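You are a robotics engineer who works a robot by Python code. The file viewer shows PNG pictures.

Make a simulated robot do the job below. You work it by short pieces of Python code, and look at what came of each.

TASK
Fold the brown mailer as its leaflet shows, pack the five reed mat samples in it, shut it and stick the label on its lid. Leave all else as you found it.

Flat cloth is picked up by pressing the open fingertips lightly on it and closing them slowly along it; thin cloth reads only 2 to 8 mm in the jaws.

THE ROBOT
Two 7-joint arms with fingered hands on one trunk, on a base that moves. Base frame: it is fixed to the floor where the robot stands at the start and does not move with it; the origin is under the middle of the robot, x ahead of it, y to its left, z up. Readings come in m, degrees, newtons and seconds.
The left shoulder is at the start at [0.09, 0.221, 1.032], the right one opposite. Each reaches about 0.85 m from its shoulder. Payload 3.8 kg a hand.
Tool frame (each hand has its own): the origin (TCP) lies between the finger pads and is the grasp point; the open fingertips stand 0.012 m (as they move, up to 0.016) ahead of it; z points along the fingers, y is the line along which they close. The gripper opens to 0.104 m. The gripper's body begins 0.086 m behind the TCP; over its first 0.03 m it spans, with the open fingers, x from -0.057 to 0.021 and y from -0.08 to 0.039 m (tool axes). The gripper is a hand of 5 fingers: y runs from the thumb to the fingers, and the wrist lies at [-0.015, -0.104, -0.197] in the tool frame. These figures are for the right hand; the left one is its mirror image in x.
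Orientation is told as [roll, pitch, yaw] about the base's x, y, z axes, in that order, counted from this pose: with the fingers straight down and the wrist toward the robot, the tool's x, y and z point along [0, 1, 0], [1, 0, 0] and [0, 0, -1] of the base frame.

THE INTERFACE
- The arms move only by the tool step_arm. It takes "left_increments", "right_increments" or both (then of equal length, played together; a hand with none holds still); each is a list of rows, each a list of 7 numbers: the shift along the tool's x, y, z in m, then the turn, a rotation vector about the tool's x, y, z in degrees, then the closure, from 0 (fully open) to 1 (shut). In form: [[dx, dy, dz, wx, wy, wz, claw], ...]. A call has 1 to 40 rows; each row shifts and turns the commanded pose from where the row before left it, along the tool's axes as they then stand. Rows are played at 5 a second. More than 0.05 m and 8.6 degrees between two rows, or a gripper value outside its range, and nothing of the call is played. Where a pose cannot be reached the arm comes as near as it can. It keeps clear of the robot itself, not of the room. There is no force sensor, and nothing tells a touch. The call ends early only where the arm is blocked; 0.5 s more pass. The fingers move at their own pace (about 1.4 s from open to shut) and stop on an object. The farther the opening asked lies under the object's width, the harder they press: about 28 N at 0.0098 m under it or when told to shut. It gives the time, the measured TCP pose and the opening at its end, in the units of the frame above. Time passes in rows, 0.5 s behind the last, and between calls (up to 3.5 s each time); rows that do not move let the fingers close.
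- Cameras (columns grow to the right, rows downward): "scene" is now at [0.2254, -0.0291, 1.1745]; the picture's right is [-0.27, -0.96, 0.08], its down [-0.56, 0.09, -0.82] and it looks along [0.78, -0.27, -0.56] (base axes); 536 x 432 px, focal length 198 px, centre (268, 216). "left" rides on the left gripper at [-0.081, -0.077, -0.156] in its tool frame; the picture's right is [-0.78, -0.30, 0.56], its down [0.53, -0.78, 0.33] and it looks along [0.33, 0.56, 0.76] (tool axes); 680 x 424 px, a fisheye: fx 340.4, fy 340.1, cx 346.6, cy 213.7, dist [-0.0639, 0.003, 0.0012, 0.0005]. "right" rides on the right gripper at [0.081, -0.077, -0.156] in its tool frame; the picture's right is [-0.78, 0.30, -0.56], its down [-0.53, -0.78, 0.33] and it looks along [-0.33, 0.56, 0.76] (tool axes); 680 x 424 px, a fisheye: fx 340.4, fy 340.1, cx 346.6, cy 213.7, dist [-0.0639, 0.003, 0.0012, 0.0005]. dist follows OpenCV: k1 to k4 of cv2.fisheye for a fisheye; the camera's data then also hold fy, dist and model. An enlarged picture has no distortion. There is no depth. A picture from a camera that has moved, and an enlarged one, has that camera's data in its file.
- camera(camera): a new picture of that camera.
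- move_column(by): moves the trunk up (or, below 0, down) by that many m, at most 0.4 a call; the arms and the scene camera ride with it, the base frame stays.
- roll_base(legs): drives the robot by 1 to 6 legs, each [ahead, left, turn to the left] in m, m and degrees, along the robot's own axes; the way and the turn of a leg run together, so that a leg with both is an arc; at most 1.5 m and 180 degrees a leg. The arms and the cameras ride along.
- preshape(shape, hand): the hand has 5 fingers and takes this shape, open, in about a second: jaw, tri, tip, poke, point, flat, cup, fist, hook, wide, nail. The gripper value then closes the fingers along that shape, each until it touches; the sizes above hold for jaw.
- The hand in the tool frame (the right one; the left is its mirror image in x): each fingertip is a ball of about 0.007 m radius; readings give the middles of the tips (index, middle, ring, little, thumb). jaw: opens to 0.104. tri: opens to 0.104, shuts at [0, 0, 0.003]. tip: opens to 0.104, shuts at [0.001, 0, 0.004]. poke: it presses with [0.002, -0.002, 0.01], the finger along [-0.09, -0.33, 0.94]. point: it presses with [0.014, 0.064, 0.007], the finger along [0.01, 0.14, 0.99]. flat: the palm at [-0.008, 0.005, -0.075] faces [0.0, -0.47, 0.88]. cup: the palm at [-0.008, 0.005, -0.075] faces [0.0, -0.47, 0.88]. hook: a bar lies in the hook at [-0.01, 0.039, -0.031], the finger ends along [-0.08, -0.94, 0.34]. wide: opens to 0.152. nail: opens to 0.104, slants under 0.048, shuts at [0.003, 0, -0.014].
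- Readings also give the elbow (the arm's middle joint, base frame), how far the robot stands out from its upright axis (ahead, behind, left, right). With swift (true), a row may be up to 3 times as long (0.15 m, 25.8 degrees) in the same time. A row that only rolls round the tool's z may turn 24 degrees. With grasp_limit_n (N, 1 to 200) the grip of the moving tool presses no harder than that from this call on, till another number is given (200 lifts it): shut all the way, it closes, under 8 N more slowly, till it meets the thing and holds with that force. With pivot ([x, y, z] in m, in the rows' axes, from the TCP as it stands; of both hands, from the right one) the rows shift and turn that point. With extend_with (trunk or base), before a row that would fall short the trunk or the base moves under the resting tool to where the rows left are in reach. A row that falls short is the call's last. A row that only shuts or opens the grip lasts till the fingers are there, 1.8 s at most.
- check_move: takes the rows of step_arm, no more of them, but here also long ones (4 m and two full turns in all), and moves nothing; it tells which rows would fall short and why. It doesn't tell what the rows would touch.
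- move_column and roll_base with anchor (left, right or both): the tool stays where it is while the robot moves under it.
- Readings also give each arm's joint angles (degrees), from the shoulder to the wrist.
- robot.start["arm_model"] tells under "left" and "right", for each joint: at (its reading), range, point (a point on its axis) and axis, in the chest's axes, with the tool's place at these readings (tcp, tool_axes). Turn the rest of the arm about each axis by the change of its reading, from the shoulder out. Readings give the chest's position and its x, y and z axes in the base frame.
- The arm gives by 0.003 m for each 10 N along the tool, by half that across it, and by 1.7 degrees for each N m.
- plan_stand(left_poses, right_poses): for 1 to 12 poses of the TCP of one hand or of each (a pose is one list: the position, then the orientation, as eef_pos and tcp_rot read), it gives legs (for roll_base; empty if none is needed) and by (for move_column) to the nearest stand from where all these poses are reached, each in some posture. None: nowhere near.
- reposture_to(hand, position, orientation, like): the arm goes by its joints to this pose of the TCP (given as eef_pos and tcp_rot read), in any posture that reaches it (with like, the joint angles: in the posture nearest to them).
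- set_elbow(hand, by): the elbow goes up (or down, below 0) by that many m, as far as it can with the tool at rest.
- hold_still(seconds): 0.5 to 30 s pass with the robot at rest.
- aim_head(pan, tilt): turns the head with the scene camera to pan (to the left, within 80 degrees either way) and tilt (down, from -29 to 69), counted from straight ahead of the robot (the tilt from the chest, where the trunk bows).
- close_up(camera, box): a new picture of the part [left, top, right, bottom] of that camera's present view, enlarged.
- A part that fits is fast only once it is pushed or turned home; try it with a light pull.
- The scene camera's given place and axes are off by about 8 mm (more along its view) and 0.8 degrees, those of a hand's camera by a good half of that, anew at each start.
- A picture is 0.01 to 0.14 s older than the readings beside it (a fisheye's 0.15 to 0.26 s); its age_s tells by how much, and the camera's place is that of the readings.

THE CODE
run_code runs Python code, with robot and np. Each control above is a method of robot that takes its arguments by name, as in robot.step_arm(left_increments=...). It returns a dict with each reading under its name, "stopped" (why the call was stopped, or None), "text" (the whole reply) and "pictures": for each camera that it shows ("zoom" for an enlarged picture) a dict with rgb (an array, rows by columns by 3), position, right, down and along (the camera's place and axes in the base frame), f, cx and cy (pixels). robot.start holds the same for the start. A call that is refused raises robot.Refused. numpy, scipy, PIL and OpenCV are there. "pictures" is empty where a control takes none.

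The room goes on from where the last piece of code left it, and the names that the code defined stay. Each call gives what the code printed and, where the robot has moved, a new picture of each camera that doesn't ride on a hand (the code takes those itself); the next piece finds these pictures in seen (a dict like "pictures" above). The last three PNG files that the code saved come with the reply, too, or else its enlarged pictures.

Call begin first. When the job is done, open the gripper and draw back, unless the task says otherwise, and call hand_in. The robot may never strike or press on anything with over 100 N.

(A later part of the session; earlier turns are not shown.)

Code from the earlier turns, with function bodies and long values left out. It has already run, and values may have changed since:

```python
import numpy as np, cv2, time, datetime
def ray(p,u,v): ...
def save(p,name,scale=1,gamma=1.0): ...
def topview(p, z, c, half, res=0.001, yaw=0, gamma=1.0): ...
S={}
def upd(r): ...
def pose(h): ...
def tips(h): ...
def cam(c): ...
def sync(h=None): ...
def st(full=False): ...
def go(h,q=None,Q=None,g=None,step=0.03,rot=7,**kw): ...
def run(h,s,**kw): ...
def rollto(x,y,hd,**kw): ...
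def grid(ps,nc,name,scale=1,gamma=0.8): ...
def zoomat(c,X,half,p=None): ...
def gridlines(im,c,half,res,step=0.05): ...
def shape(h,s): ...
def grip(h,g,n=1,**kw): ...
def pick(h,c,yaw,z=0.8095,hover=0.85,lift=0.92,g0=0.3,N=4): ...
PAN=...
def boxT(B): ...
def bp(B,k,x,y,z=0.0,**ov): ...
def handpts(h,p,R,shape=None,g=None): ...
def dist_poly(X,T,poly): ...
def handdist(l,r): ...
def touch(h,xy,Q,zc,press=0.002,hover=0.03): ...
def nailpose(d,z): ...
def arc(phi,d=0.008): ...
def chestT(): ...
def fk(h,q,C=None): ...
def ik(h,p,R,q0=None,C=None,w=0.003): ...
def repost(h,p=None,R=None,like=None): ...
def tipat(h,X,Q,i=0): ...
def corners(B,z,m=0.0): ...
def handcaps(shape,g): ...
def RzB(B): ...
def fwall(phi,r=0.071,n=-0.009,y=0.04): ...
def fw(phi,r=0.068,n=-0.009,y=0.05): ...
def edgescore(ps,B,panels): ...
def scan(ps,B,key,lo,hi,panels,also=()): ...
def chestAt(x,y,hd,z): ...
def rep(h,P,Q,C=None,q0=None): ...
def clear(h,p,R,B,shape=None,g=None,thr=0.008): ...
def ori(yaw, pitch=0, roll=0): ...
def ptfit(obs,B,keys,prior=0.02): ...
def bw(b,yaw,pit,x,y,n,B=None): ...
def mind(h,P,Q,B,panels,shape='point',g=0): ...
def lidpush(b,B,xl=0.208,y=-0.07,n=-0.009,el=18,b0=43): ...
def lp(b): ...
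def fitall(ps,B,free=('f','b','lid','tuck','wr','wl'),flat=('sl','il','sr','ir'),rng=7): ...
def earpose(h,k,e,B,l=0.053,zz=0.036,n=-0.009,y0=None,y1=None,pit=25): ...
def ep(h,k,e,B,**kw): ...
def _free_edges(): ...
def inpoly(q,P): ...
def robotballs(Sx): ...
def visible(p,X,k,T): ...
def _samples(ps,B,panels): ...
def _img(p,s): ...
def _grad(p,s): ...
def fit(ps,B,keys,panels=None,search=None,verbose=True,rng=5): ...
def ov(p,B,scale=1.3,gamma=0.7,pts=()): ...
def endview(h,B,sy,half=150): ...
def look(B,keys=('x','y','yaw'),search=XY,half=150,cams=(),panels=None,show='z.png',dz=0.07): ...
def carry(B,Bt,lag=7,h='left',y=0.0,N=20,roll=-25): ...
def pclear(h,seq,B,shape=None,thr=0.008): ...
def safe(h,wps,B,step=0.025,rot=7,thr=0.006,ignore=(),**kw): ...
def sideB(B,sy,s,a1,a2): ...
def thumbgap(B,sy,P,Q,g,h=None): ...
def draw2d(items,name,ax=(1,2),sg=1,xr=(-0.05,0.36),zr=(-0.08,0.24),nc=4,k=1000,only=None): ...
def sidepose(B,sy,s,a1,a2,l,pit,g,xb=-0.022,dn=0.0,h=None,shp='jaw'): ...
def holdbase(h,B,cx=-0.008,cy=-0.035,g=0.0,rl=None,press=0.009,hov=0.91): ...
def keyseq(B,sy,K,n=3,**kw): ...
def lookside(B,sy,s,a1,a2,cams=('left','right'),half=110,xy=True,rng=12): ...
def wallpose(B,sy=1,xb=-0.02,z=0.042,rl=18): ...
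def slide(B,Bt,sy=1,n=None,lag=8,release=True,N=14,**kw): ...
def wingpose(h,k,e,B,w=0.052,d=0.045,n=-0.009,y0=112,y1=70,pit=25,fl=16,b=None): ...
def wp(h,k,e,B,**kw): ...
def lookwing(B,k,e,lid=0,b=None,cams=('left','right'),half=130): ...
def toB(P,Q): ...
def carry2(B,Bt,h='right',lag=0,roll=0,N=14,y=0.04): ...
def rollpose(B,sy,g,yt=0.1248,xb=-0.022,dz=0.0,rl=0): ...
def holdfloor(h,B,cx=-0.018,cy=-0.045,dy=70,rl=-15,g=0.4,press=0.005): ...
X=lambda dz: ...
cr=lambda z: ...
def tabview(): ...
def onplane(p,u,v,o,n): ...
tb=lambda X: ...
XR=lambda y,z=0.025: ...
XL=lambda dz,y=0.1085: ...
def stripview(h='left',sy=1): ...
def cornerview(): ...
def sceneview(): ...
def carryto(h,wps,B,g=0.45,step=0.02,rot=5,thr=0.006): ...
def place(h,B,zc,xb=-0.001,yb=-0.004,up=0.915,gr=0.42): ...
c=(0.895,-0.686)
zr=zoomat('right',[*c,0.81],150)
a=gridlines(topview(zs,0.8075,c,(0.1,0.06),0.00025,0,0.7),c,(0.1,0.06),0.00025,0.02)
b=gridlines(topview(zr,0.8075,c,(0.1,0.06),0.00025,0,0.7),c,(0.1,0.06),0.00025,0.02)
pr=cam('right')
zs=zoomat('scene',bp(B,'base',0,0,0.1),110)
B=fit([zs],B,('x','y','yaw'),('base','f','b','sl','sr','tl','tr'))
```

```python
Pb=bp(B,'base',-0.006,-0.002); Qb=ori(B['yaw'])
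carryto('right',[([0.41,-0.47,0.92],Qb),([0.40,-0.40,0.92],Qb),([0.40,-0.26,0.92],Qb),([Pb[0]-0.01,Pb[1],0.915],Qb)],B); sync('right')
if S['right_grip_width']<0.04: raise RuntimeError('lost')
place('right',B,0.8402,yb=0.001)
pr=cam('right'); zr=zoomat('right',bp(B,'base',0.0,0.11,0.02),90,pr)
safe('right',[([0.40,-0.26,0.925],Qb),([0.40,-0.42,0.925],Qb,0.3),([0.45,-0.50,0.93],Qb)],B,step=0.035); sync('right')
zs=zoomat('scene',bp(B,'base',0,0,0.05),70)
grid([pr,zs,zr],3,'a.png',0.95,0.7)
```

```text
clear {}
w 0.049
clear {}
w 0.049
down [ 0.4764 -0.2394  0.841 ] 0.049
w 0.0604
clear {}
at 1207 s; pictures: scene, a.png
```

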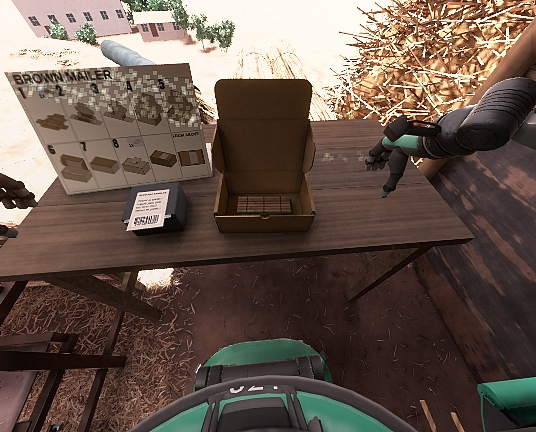

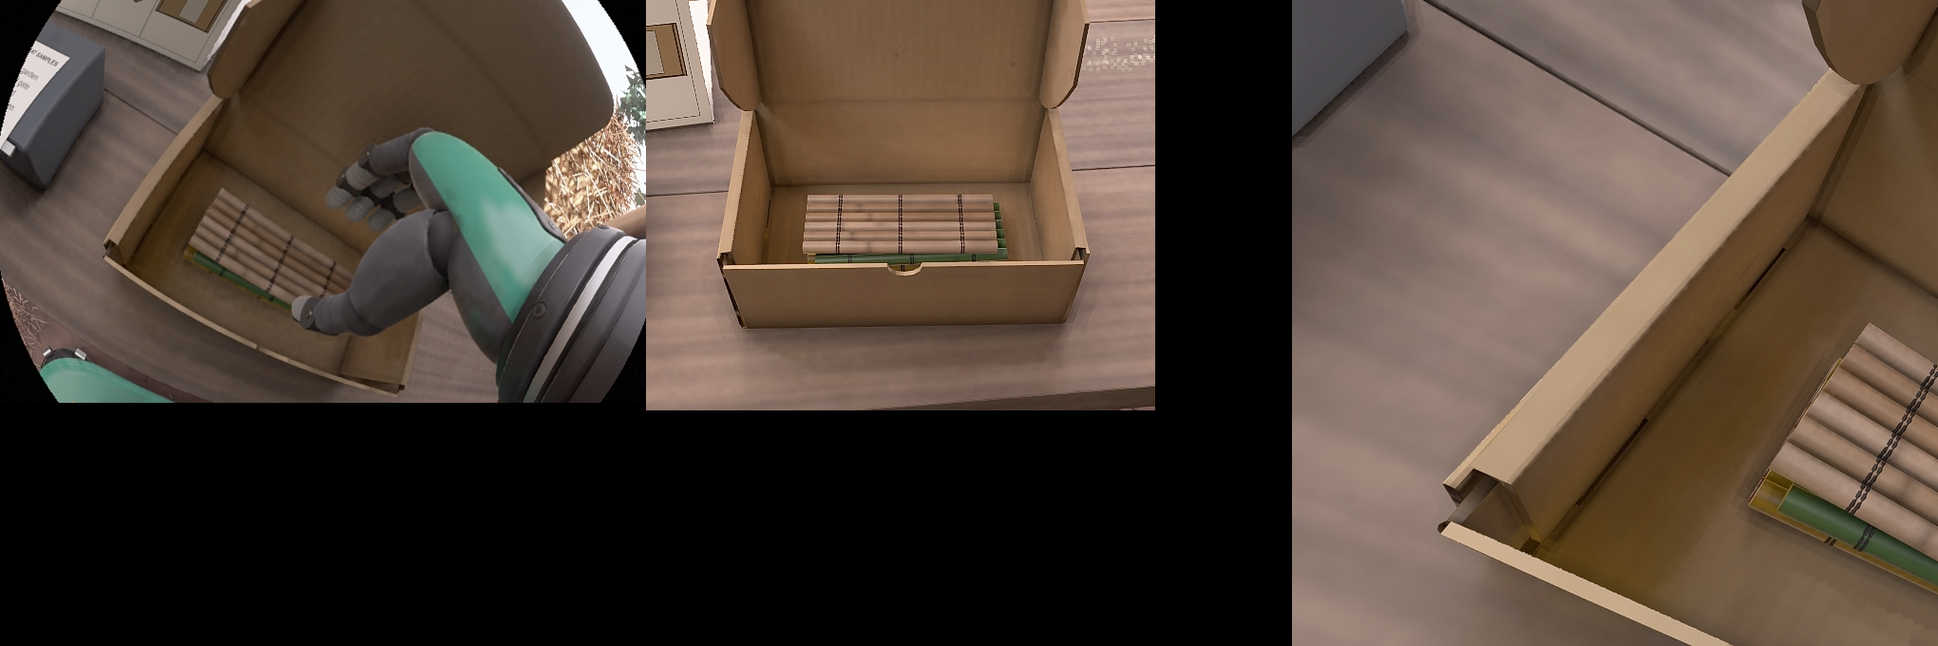

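```python
safe('right',[([0.46,-0.50,0.93],ori(20),0.3)],B)
rollto(0.12,-0.30,0,anchor='left')
upd(robot.move_column(by=-0.085,anchor='both')); sync(); st()
def armclear(h,q,B,C=None):
    pts=fk(h,q,C)[1]; T=boxT(B); X=np.vstack([np.linspace(pts[1],pts[3],10),np.linspace(pts[3],pts[5],14)]); r=np.r_[np.full(9,0.05),0.065,0.065,0.06,np.full(12,0.035)]
    return min((round(float((dist_poly(X,T[k],PAN[k][3])-r).min()),3),k) for k in PAN)
q=S['right_joint angles']
for P,Q in [([0.72,-0.55,0.92],ori(50)),([0.79,-0.40,0.90],ori(80,0,-5)),([0.815,-0.223,0.87],ori(87,0,-5)),([0.815,-0.223,0.812],ori(87,0,-5)),([0.815,-0.223,0.812],ori(87,0,0)),([0.815,-0.223,0.812],ori(87,0,-10))]:
    q=rep('right',P,Q,q0=q); print('   ',armclear('right',q,B),clear('right',np.array(P),Q,B,'jaw',0.3,thr=0.05))
```

```text
clear {}
left: p=[0.3863 0.2149 0.95  ] rpy=[ 0.3 -0.2  9.6] w=0.0517 jaw elb=[-0.017  0.104  1.052] q=[103.5, 146.7, -66.3, 130.0, 109.3, -68.1, -4.9] err=[0. 0. 0.]mm 0.0deg
right: p=[ 0.608  -0.59    0.9314] rpy=[-0.3 -0.2 20.5] w=0.0726 jaw elb=[ 0.247 -0.812  1.04 ] q=[99.9, 89.5, -65.0, 125.6, 89.5, -69.3, 17.9] err=[0. 0. 0.]mm 0.0deg
base [ 0.1197 -0.298   0.2   ] chest [ 0.1748 -0.2982  1.0419] t 1215.4
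right [ 0.72 -0.55  0.92] [ 99  62 -66  92 100 -73 -21]  0.0 elb [ 0.38 -0.76  1.02] wr [ 0.66 -0.64  1.12]
    (0.239, 'efr') {}
right [ 0.79 -0.4   0.9 ] [104  31 -72  63 105 -75 -51]  0.0 elb [ 0.48 -0.64  1.03] wr [ 0.77 -0.5   1.1 ]
    (0.193, 'tuck') {}
right [ 0.815 -0.223  0.87 ] [109 -12 -76  12 109 -74 -69]  0.001 elb [ 0.49 -0.43  1.05] wr [ 0.81 -0.33  1.07]
    (0.022, 'tuck') {}
right [ 0.815 -0.223  0.812] [103 -11 -77  12 109 -70 -71]  0.0 elb [ 0.49 -0.43  1.02] wr [ 0.81 -0.33  1.01]
    (0.017, 'wr') {'table': (1, (6, 43, 3))}
right [ 0.815 -0.223  0.812] [103 -11 -77  11 110 -72 -70] ERR 0.008 elb [ 0.49 -0.43  1.02] wr [ 0.81 -0.33  1.01]
    (0.017, 'wr') {'table': (1, (-11, 43, 4))}
right [ 0.815 -0.223  0.812] [100   1 -79  36 103 -63 -61]  0.0 elb [ 0.51 -0.49  1.01] wr [ 0.79 -0.33  1.01]
    (0.059, 'lid') {'table': (1, (6, 43, 3))}
at 1215 s; pictures: scene
```

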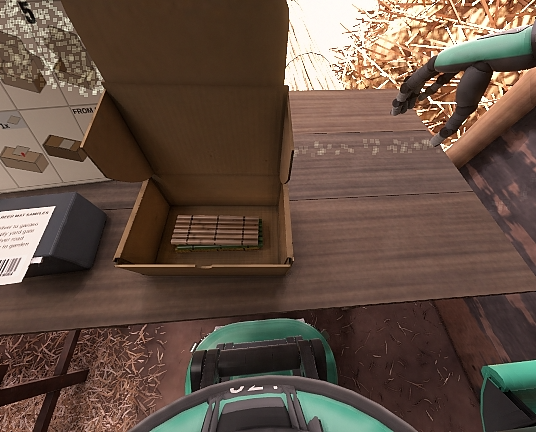

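```python
safe('right',[([0.72,-0.55,0.92],ori(50)),([0.78,-0.42,0.89],ori(80,0,-12)),([0.80,-0.29,0.88],ori(85,0,-12))],B); sync('right'); st()
print(armclear('right',S['right_joint angles'],B))
c=(0.815,-0.223)
pr=cam('right'); zr=zoomat('right',[*c,0.81],170,pr)
b=gridlines(topview(zr,0.8075,c,(0.07,0.1),0.00033,0,0.7),c,(0.07,0.1),0.00033,0.02)
grid([pr,b],2,'a.png',1,1)
```

```text
clear {}
left: p=[0.387  0.2151 0.9492] rpy=[0.5 0.  9.7] w=0.0517 jaw elb=[-0.017  0.103  1.052] q=[103.5, 146.7, -66.0, 129.9, 109.4, -68.2, -4.9] err=[ 0.7  0.1 -0.8]mm 0.3deg
right: p=[ 0.7994 -0.2873  0.8772] rpy=[-11.7   0.1  85.1] w=0.0726 jaw elb=[ 0.504 -0.58   1.011] q=[101.6, 17.7, -71.6, 60.3, 96.3, -68.5, -49.7] err=[0. 0. 0.]mm 0.0deg
base [ 0.1197 -0.298   0.2   ] chest [ 0.1756 -0.2977  1.0406] t 1219.2
(0.115, 'tuck')
at 1219 s; pictures: scene, a.png
```

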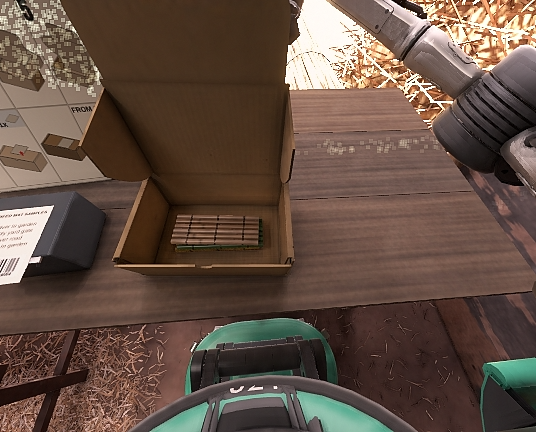

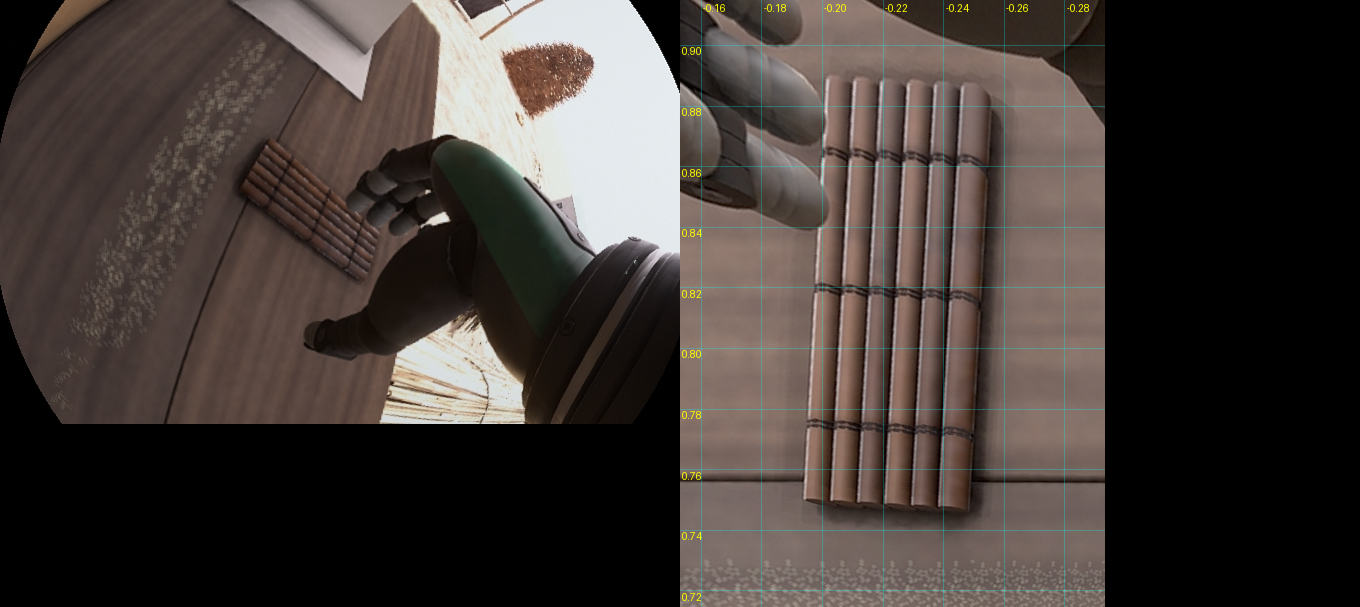

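```python
h='right'; Q=ori(87,0,-11); c=(0.8165,-0.2235)
go(h,[c[0],c[1]-0.004,0.845],Q,0.3,step=0.02); sync(h); print(armclear(h,S['right_joint angles'],B),S['right_joint angles'])
go(h,[c[0],c[1],0.8245],Q,step=0.012); sync(h)
go(h,[c[0],c[1],0.8095],Q,step=0.008); print('down',pose(h)[0],armclear(h,S['right_joint angles'],B)); print(tips(h))
grip(h,1.0,grasp_limit_n=4); upd(robot.hold_still(seconds=1.0)); print('w',S[h+'_grip_width'])
go(h,[c[0]-0.003,c[1],0.83],step=0.004); print('w',S[h+'_grip_width'])
pr=cam('right'); save(pr,'a.png',1.5,0.7)
```

```text
(0.068, 'lid') [101.1, 3.2, -71.2, 41.8, 95.4, -66.9, -57.0]
down [ 0.8163 -0.2238  0.813 ] (0.065, 'lid')
[[ 0.8143 -0.1798  0.8081]
 [ 0.8307 -0.1818  0.8117]
 [ 0.846  -0.182   0.8183]
 [ 0.8581 -0.1844  0.8327]
 [ 0.8143 -0.2677  0.8096]]
w 0.0541
w 0.0308
at 1226 s; pictures: scene, a.png
```

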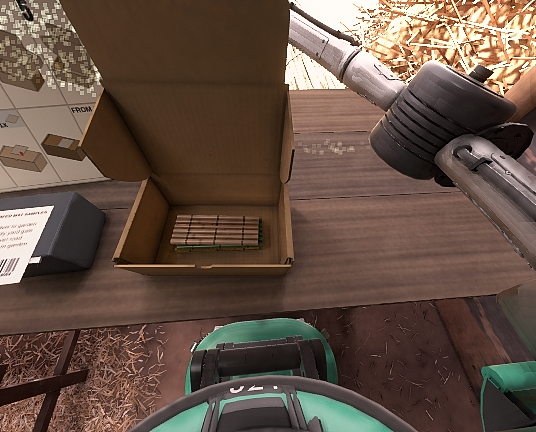

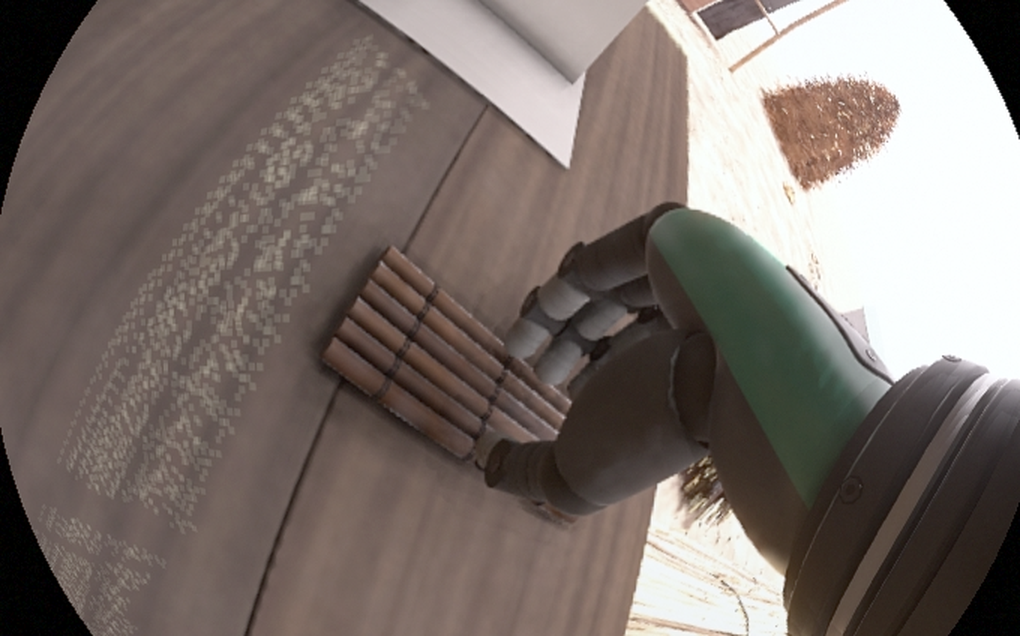

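```python
grip(h,0.36,grasp_limit_n=10); go(h,[0.805,-0.26,0.865],ori(87,0,-11),step=0.015); sync(h)
c=(0.815,-0.223)
pr=cam('right'); zr=zoomat('right',[*c,0.81],170,pr)
b=gridlines(topview(zr,0.8075,c,(0.07,0.1),0.00033,0,0.7),c,(0.07,0.1),0.00033,0.02)
grid([pr,b],2,'a.png',1,1)
q=S['right_joint angles']
for rl in(-11,-8,-6): q=rep('right',[0.815,-0.224,0.812],ori(87,0,rl),q0=q); print(armclear('right',q,B))
```

```text
right [ 0.815 -0.224  0.812] [ 98   2 -73  40  96 -64 -59]  0.0 elb [ 0.51 -0.5   1.  ] wr [ 0.79 -0.33  1.01]
(0.063, 'lid')
right [ 0.815 -0.224  0.812] [100  -2 -73  31 100 -66 -63]  0.0 elb [ 0.5  -0.48  1.  ] wr [ 0.8  -0.33  1.01]
(0.054, 'lid')
right [ 0.815 -0.224  0.812] [101  -6 -74  23 103 -69 -66]  0.0 elb [ 0.5  -0.46  1.01] wr [ 0.8  -0.33  1.01]
(0.04, 'wr')
at 1229 s; pictures: scene, a.png
```

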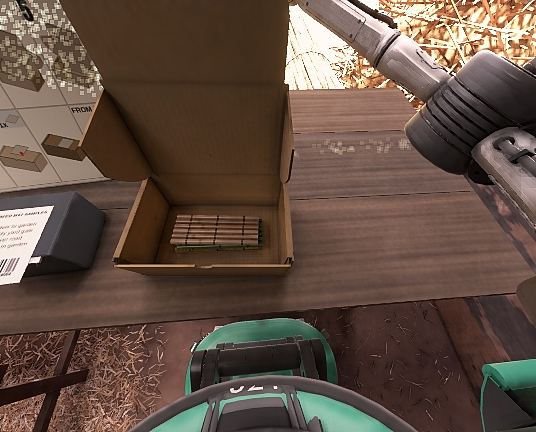

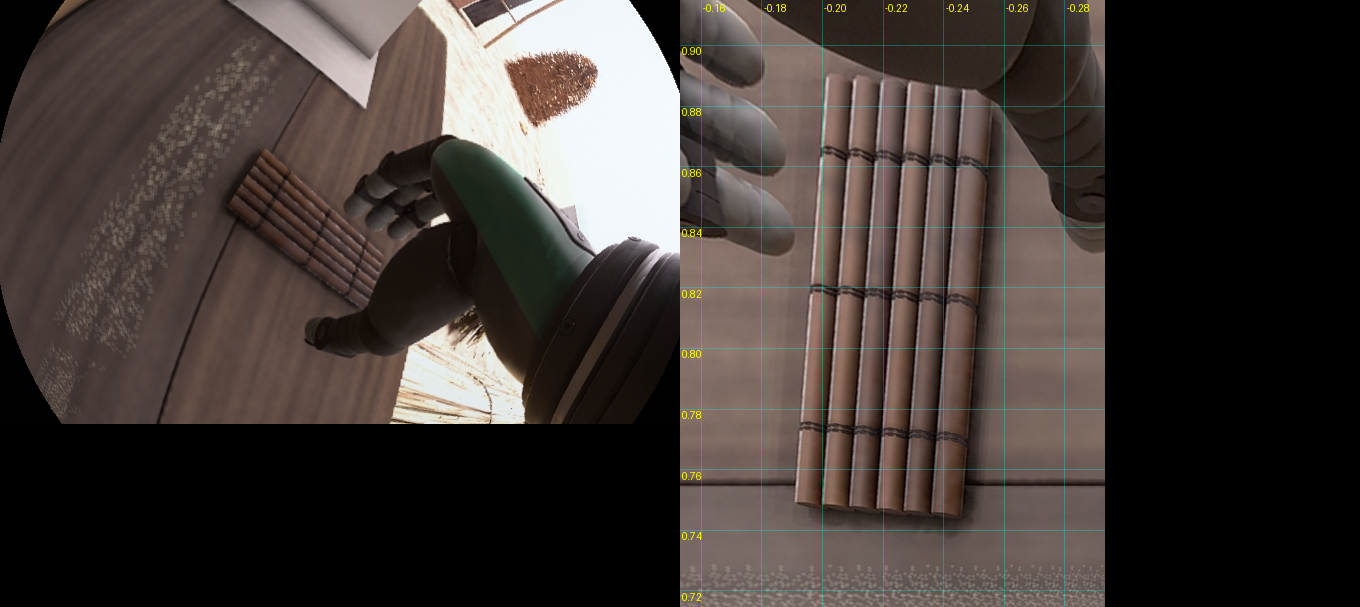

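```python
h='right'; Q=ori(85.7,0.7,-6.5); c=(0.8155,-0.2225)
go(h,[c[0]-0.003,c[1]-0.004,0.835],Q,0.33,step=0.02); sync(h); print(armclear(h,S['right_joint angles'],B),S['right_joint angles'])
go(h,[c[0],c[1],0.822],Q,step=0.012); sync(h)
go(h,[c[0],c[1],0.8102],Q,step=0.006); print('down',pose(h)[0],armclear(h,S['right_joint angles'],B)); print(tips(h))
grip(h,1.0,grasp_limit_n=4)
for i in range(4):
    upd(robot.hold_still(seconds=0.7)); print('w',S[h+'_grip_width'])
print(tips(h))
pr=cam('right'); save(pr,'a.png',1.5,0.7)
```

```text
(0.059, 'lid') [100.9, -0.7, -70.3, 33.9, 97.7, -69.4, -58.7]
down [ 0.8155 -0.2213  0.8121] (0.053, 'lid')
[[ 0.8128 -0.1799  0.8078]
 [ 0.8303 -0.1803  0.8095]
 [ 0.8456 -0.1811  0.8148]
 [ 0.8586 -0.1823  0.829 ]
 [ 0.8128 -0.2645  0.808 ]]
w 0.0498
w 0.0484
w 0.0489
w 0.0489
[[ 0.8114 -0.1911  0.8079]
 [ 0.828  -0.192   0.8103]
 [ 0.8439 -0.1981  0.816 ]
 [ 0.859  -0.1806  0.8312]
 [ 0.8121 -0.258   0.8096]]
at 1236 s; pictures: scene, a.png
```

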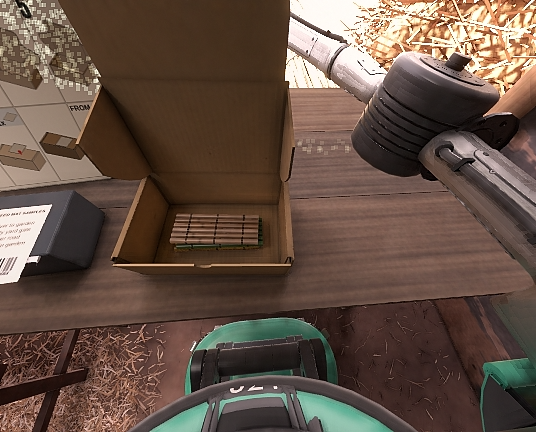

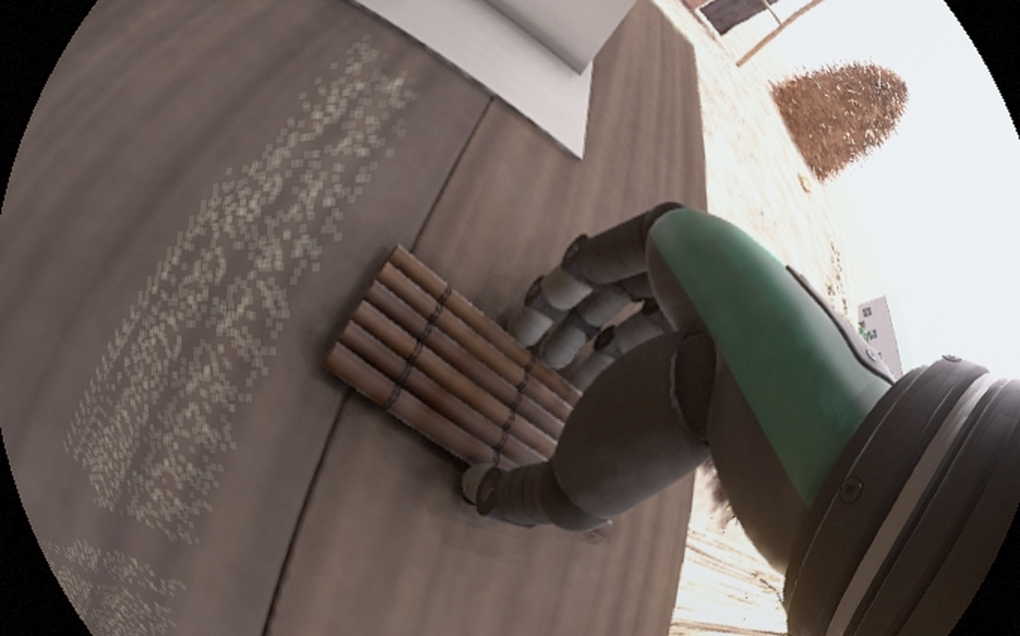

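```python
go(h,[c[0]-0.003,c[1]-0.002,0.83],step=0.003); print('w',S[h+'_grip_width'])
upd(robot.hold_still(seconds=0.7)); print('w',S[h+'_grip_width'])
pr=cam('right'); save(pr,'a.png',1.5,0.7)
```

```text
w 0.0487
w 0.0487
at 1238 s; pictures: scene, a.png
```

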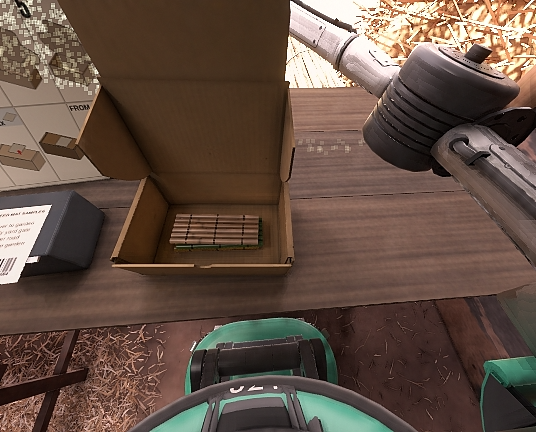

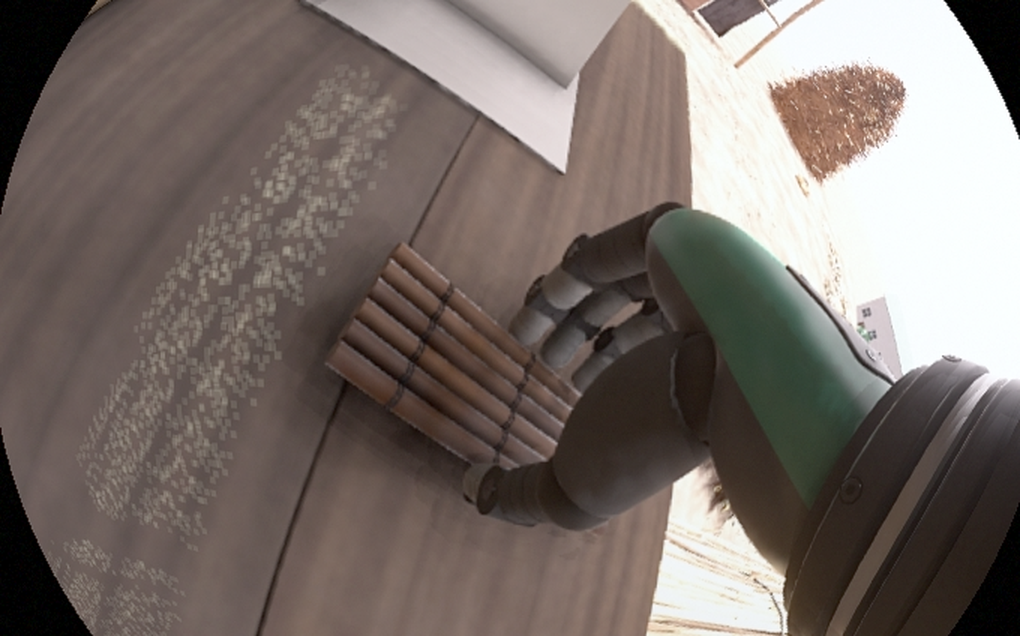

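```python
carryto('right',[([0.80,-0.33,0.84],ori(85,0,-6.5)),([0.76,-0.46,0.845],ori(60,0,-6.5)),([0.68,-0.57,0.85],ori(20,0,-6.5)),([0.62,-0.60,0.87],ori(-4,0,-6.5))],B,step=0.015,rot=4)
if S['right_grip_width']<0.04: raise RuntimeError('lost')
upd(robot.move_column(by=0.085,anchor='both')); sync(); print(S['right_grip_width'])
rollto(-0.02,-0.20,0,anchor='left'); st()
upd(robot.aim_head(pan=-15,tilt=45))
zs=zoomat('scene',bp(B,'base',0,0,0.1),110)
B=fit([zs],B,('x','y','yaw'),('base','f','b','sl','sr','tl','tr'))
z2=zoomat('scene',pose('right')[0],50)
grid([ov(zs,B,1.3),cv2.resize(np.asarray(z2['rgb']),None,fx=1.3,fy=1.3)],2,'a.png',1,1)
```

```text
clear {}
w 0.0488
0.0489
left: p=[0.3873 0.217  0.9499] rpy=[ 0.4 -0.1  9.9] w=0.0517 jaw elb=[-0.034  0.305  1.142] q=[92.0, 109.9, -79.7, 131.9, 72.4, -60.0, 37.1] err=[0. 0. 0.]mm 0.0deg
right: p=[ 0.4844 -0.4988  0.8655] rpy=[-6.1  0.  -3.6] w=0.0484 jaw elb=[ 0.133 -0.699  1.117] q=[95.7, 78.4, -97.1, 123.3, 48.5, -63.9, 58.3] err=[0. 0. 0.]mm 0.0deg
base [-0.0141 -0.1963  0.2   ] chest [ 0.0024 -0.1981  1.1326] t 1251.5
fit {'x': 0.477, 'y': -0.2395, 'yaw': -3.8} inl 0.93 100
at 1253 s; pictures: scene, a.png
```

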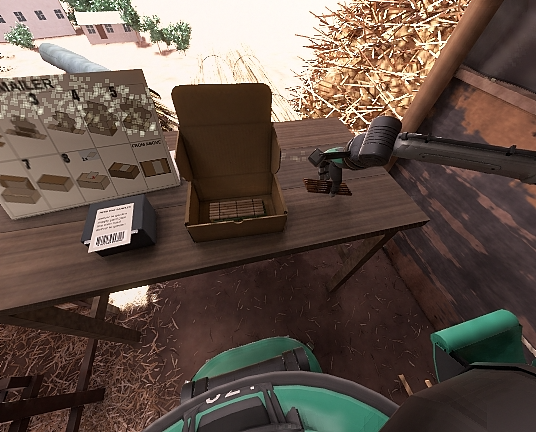

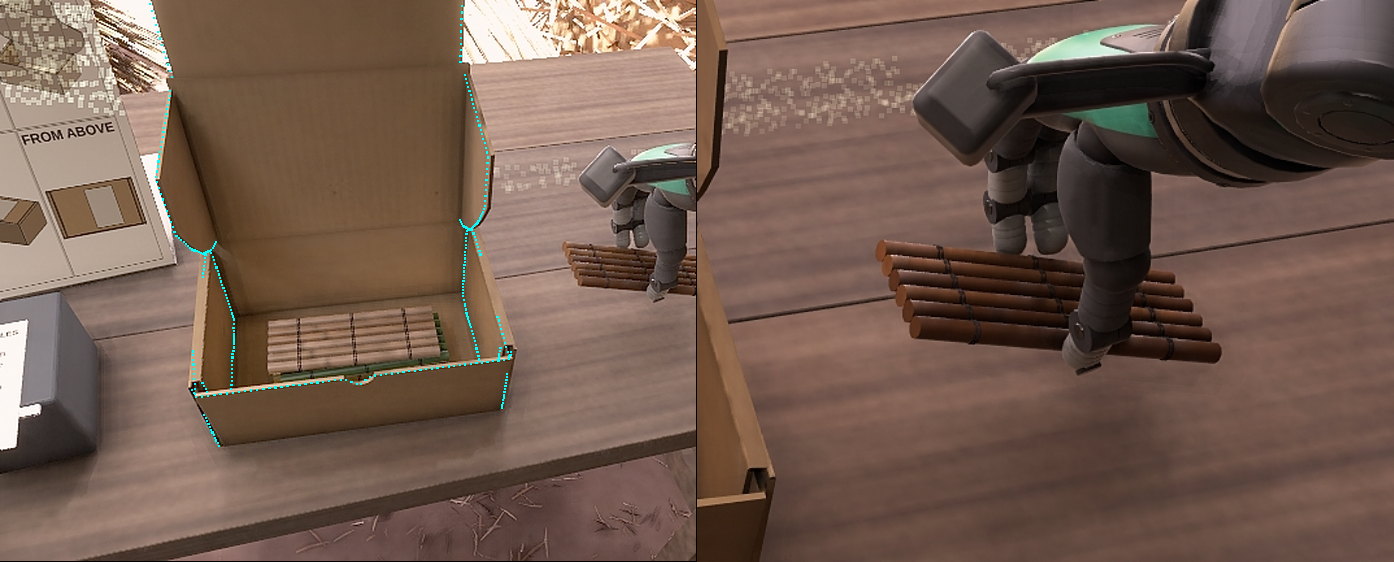

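```python
P,Q=pose('right'); T=tips('right'); print(T)
n=Q[:,1]; o=T[4]+n*0.011
def onpl(p,u,v,o,n):
    a,d=ray(p,u,v); return a+d*((o-a)@n)/(d@n)
A=onpl(z2,(916-696)/1.3,327/1.3,o,n); Bq=onpl(z2,(1219-696)/1.3,352/1.3,o,n); print(A,Bq,np.linalg.norm(A-Bq),np.degrees(np.arctan2((A-Bq)[2],np.linalg.norm((A-Bq)[:2]))),(A+Bq)/2-P)
```

```text
[[ 0.5144 -0.4956  0.8615]
 [ 0.5116 -0.5122  0.863 ]
 [ 0.5055 -0.5269  0.8689]
 [ 0.5247 -0.543   0.8834]
 [ 0.4487 -0.4966  0.8628]]
[ 0.4638 -0.4322  0.8736] [ 0.455  -0.5719  0.8382] 0.1444032364891894 14.190268742082955 [-0.0248 -0.0032 -0.0098]
at 1253 s; pictures: none, as the robot has not moved
```

```python
Qb=ori(B['yaw'],0,-17)
q=S['right_joint angles']
for P in([0.42,-0.47,0.935],[0.41,-0.30,0.935],[0.465,-0.24,0.92],[0.476,-0.24,0.85]):
    q=rep('right',P,Qb,q0=q); print(clear('right',np.array(P),Qb,B,'jaw',0.42,thr=0.025))
carryto('right',[([0.44,-0.48,0.93],Qb)],B,step=0.012,rot=3); sync('right')
z2=zoomat('scene',pose('right')[0],55); save(z2,'a.png',1.3,0.8)
```

```text
right [ 0.42  -0.47   0.935] [104  77 -94 139  51 -88  61]  0.0 elb [ 0.14 -0.7   1.13] wr [ 0.32 -0.42  1.13]
{}
right [ 0.41  -0.3    0.935] [ 121   36 -109  131   64  -94   92]  0.0 elb [ 0.28 -0.57  1.21] wr [ 0.31 -0.25  1.13]
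{}
right [ 0.465 -0.24   0.92 ] [ 119   22 -111  113   66  -88   91]  0.0 elb [ 0.31 -0.5   1.21] wr [ 0.36 -0.19  1.11]
{}
right [ 0.476 -0.24   0.85 ] [ 109   20 -113  108   55  -86   93]  0.0 elb [ 0.32 -0.49  1.16] wr [ 0.37 -0.19  1.04]
{'b': (17, (-10, 50, -36)), 'lid': (17, (-10, 50, -36))}
clear {}
w 0.0484
at 1254 s; pictures: scene, a.png
```

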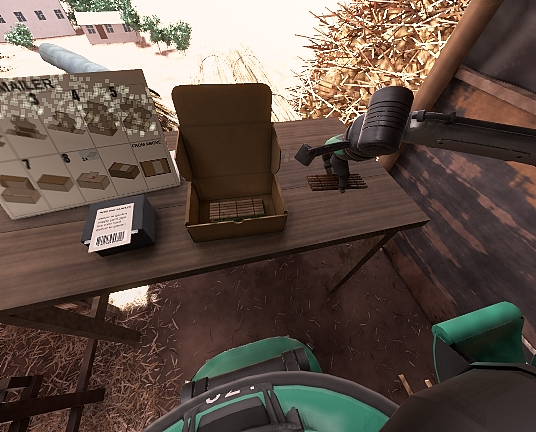

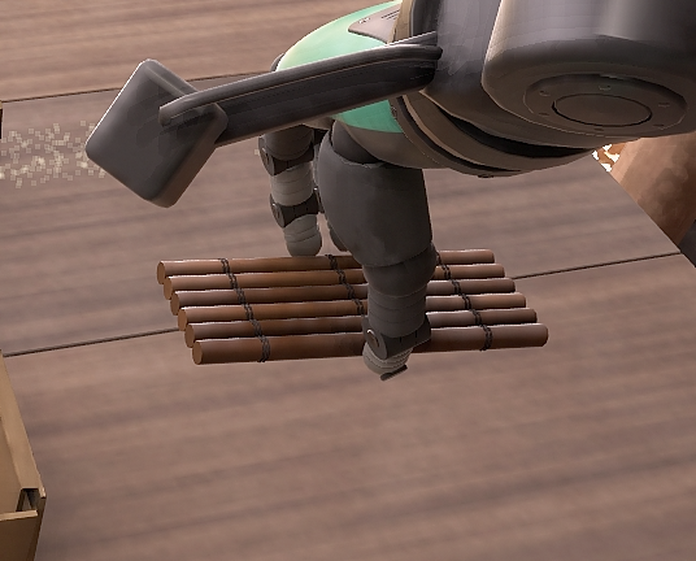

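```python
h='right'; Pb=bp(B,'base',-0.001,0.004); Qb=ori(B['yaw'],0,-18)
carryto(h,[([0.41,-0.43,0.93],Qb),([0.41,-0.27,0.93],Qb),([Pb[0]-0.015,Pb[1],0.92],Qb)],B,step=0.015); sync(h)
if S['right_grip_width']<0.04: raise RuntimeError('lost')
carryto(h,[([Pb[0],Pb[1],0.885],Qb),([Pb[0],Pb[1],0.864],Qb)],B,step=0.012); sync(h)
go(h,[Pb[0],Pb[1],0.8505],Qb,step=0.005); print(pose(h)[0],S['right_grip_width'])
grip(h,0.42); upd(robot.hold_still(seconds=0.5))
go(h,[Pb[0],Pb[1],0.872],step=0.008); go(h,[Pb[0]-0.01,Pb[1],0.915],ori(B['yaw'],0,-8),step=0.02)
pr=cam('right')
safe('right',[([0.40,-0.28,0.925],ori(B['yaw'])),([0.40,-0.42,0.925],ori(0),0.3),([0.45,-0.50,0.93],ori(15))],B,step=0.035); sync('right')
zs=zoomat('scene',bp(B,'base',0,0,0.05),70)
grid([pr,zs],2,'a.png',1.3,0.7)
```

```text
clear {'wr': (13, (-10, 50, -36), 9)}
w 0.0486
clear {}
w 0.0483
[ 0.4753 -0.2343  0.8522] 0.0485
clear {}
at 1268 s; pictures: scene, a.png
```

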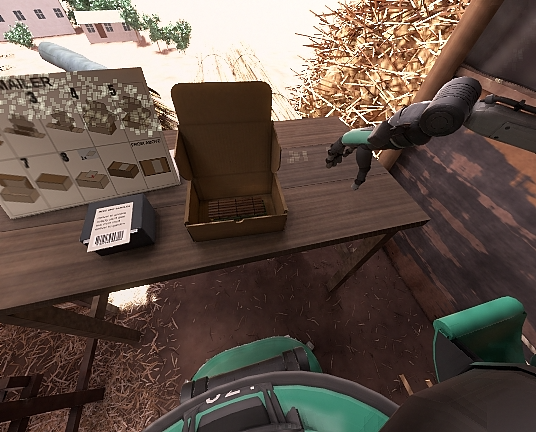

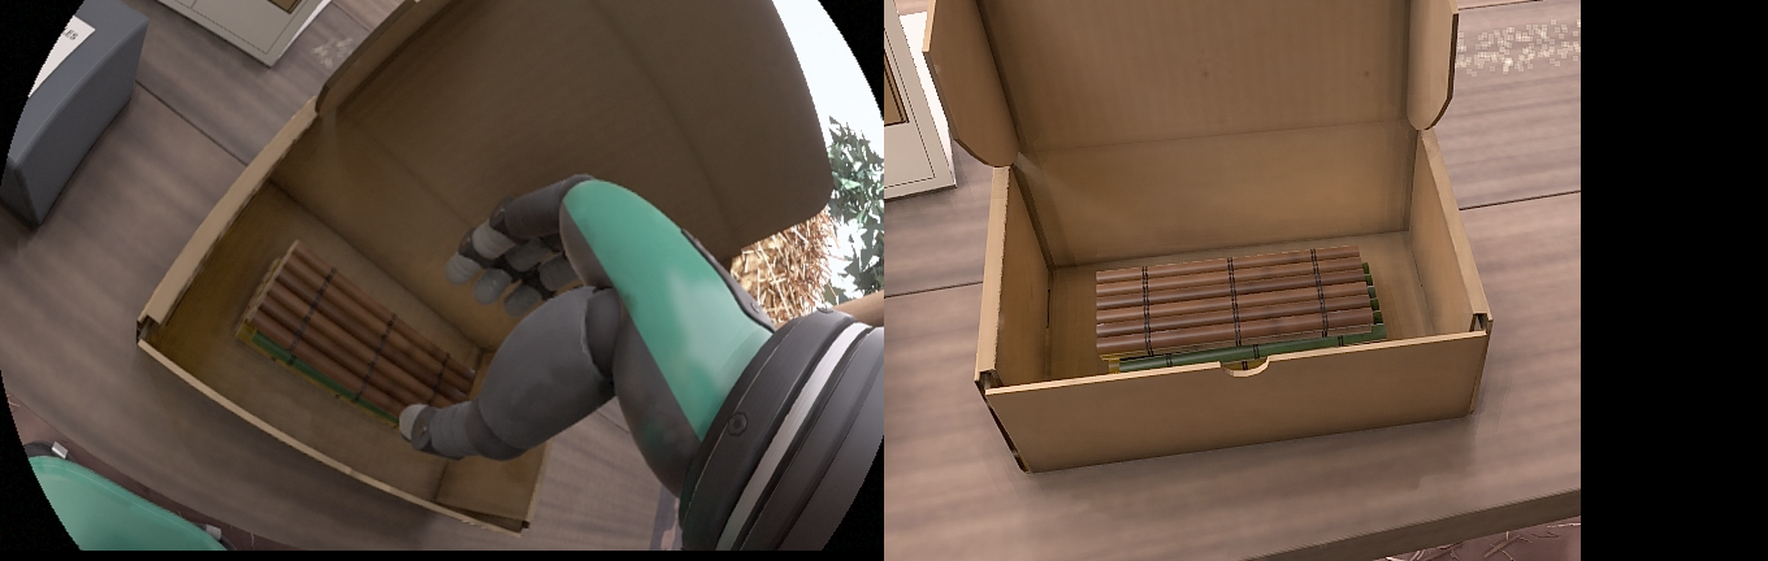

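```python
upd(robot.aim_head(pan=-5,tilt=35))
rollto(-0.04,-0.19,0); 
shape('left','point'); shape('right','point'); sync()
kww=dict(y0=106,fl=0,d=0.052,w=0.05)
B=look(B,keys=('x','y','yaw','f','b','lid','tuck','wl','wr'),search={'wl':(-8,8),'wr':(-8,8)},half=110,cams=('right',),dz=0.13)
for h,k in(('left','wl'),('right','wr')):
    q=S[h+'_joint angles']
    for e in(65,85,110,133):
        P,Q,Bq=wingpose(h,k,e,B,**kww); q=rep(h,P,Q,q0=q); print('    ',e,clear(h,P,Q,Bq,'point',0,thr=0.012))
st()
```

```text
fit {'x': 0.4756, 'y': -0.2402, 'yaw': -3.9, 'f': 85.8, 'b': 84.8, 'lid': -1.6, 'tuck': -2.4, 'wl': 83.1, 'wr': 85.4} inl 0.9 591
left [ 0.527 -0.052  0.908] [ 74  42 -61  68 129 -77 -79]  0.0 elb [0.23 0.21 1.04] wr [0.55 0.13 1.04]
     65 {'wl': (0, (-14, 64, 0)), 'leaflet': (-5, (15, -104, -197))}
left [ 0.513 -0.066  0.908] [ 65  45 -51  79 121 -71 -70]  0.0 elb [0.21 0.22 1.01] wr [0.52 0.11 1.04]
     85 {'wl': (0, (-14, 64, 0))}
left [ 0.51  -0.088  0.911] [ 61  45 -48  87 114 -63 -60]  0.0 elb [0.2  0.22 1.  ] wr [0.5  0.09 1.05]
     110 {'wl': (0, (-14, 64, 0))}
left [ 0.513 -0.107  0.911] [ 59  45 -47  93 107 -56 -51]  0.0 elb [0.19 0.22 1.  ] wr [0.48 0.07 1.05]
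     133 {'wl': (0, (-14, 64, 0))}
right [ 0.5   -0.434  0.908] [ 67  60 -56  76 134 -75 -81]  0.0 elb [ 0.17 -0.65  1.05] wr [ 0.5  -0.61  1.04]
     65 {'wr': (0, (14, 64, 0))}
right [ 0.489 -0.418  0.908] [ 54  61 -41  86 127 -69 -73]  0.0 elb [ 0.15 -0.66  1.03] wr [ 0.47 -0.6   1.04]
     85 {'wr': (0, (14, 64, 0))}
right [ 0.489 -0.396  0.911] [ 46  61 -34  94 120 -62 -63]  0.0 elb [ 0.13 -0.66  1.01] wr [ 0.45 -0.57  1.05]
     110 {'wr': (0, (14, 64, 0))}
right [ 0.494 -0.377  0.911] [ 43  60 -31 100 113 -55 -54]  0.0 elb [ 0.13 -0.66  1.01] wr [ 0.44 -0.55  1.05]
     133 {'wr': (0, (14, 64, 0))}
left: p=[0.3622 0.2233 0.9495] rpy=[ 0.4 -0.1  9.9] w=0.096 point elb=[-0.057  0.313  1.14 ] q=[91.4, 110.1, -78.7, 131.9, 72.9, -60.0, 37.1] err=[0. 0. 0.]mm 0.0deg
right: p=[ 0.423  -0.4958  0.9297] rpy=[ 0.1 -0.1 15.2] w=0.0001 point elb=[ 0.044 -0.708  1.125] q=[104.6, 91.7, -94.5, 126.9, 75.5, -56.2, 25.1] err=[0. 0. 0.]mm 0.0deg
base [-0.0379 -0.1903  0.4   ] chest [-0.0217 -0.192   1.1311] t 1273.3
at 1273 s; pictures: scene, z.png
```

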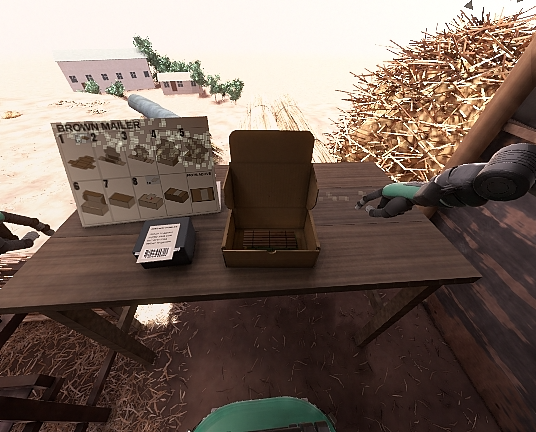

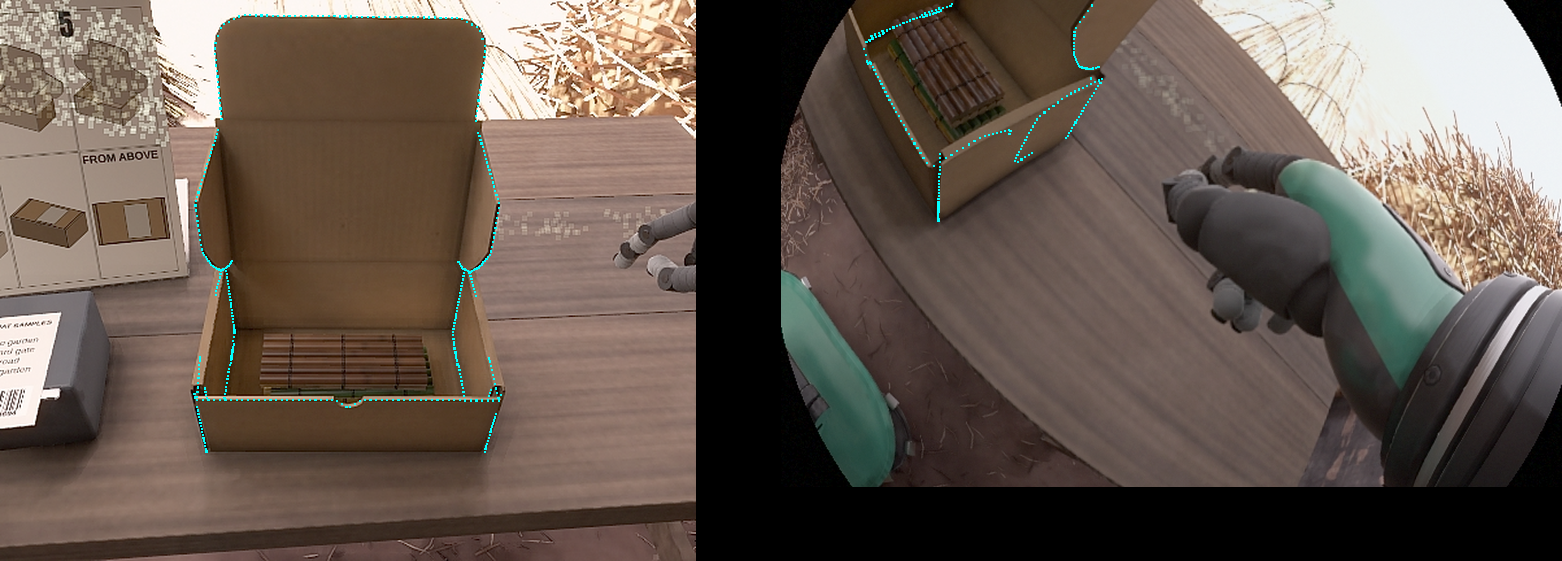

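```python
kww=dict(y0=98,y1=70,fl=0,d=0.056,w=0.052,b=None)
def wp2(h,k,e,B): 
    kw=dict(kww); kw['b']=B['b']; P,Q,Bq=wingpose(h,k,e,B,**kw); return P,Q,0.0
safe('left',[([0.42,0.08,0.96],ori(-50,10))],B)
P,Q,_=wp2('right','wr',66,B); safe('right',[(P+[-0.01,-0.03,0.0],Q)],B); sync('right'); safe('right',[(P,Q)],B); sync('right')
run('right',[wp2('right','wr',e,B) for e in list(range(70,126,5))+[128]])
Bq=lookwing(B,'wr',128,lid=0,half=110)
```

```text
clear {}
clear {}
clear {}
fit {'x': 0.4779, 'y': -0.2383, 'yaw': -2.6, 'f': 86.0, 'b': 86.9, 'lid': -5.3, 'tuck': 2.7, 'wl': 88.6, 'wr': 117.6} inl 0.79 742
at 1282 s; pictures: scene, z.png
```

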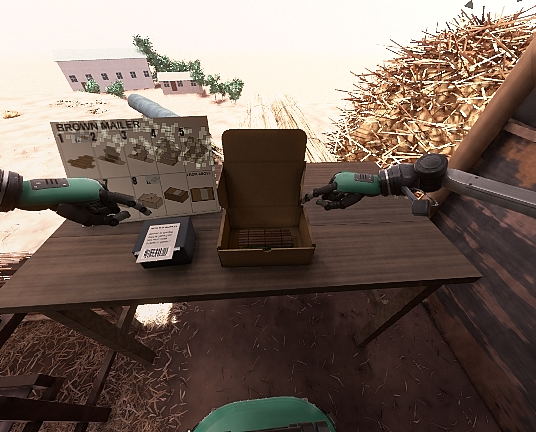

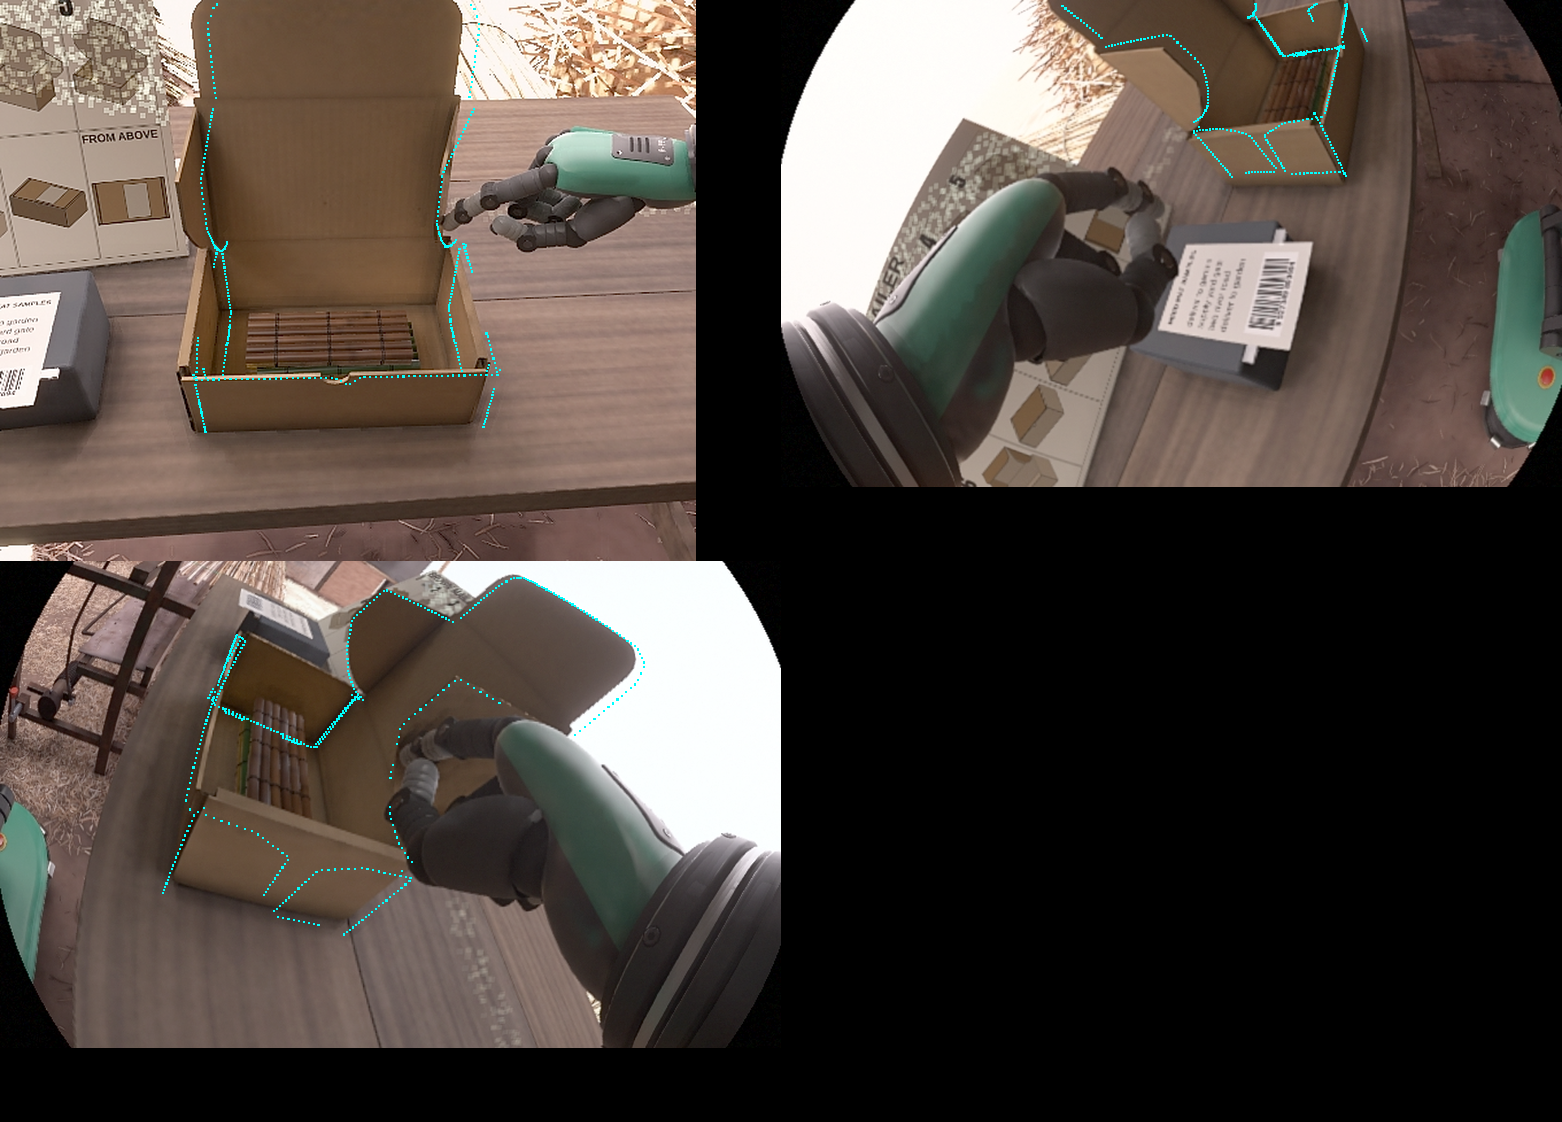

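```python
run('right',[wp2('right','wr',e,B) for e in (120,110,100,90,80,72)])
Bt={**B,'y':B['y']+0.012,'yaw':B['yaw']+1.5}
Bn=look(Bt,keys=('x','y','yaw','f','b','lid','tuck','wl','wr'),search={'y':(-0.01,0.01),'yaw':(-4,4),'wl':(-8,8),'wr':(-8,8)},half=110,cams=('left','right'),dz=0.13)
```

```text
fit {'x': 0.4796, 'y': -0.228, 'yaw': -1.2, 'f': 85.3, 'b': 85.3, 'lid': -2.8, 'tuck': -0.2, 'wl': 82.4, 'wr': 86.1} inl 0.9 1141
at 1283 s; pictures: scene, z.png
```

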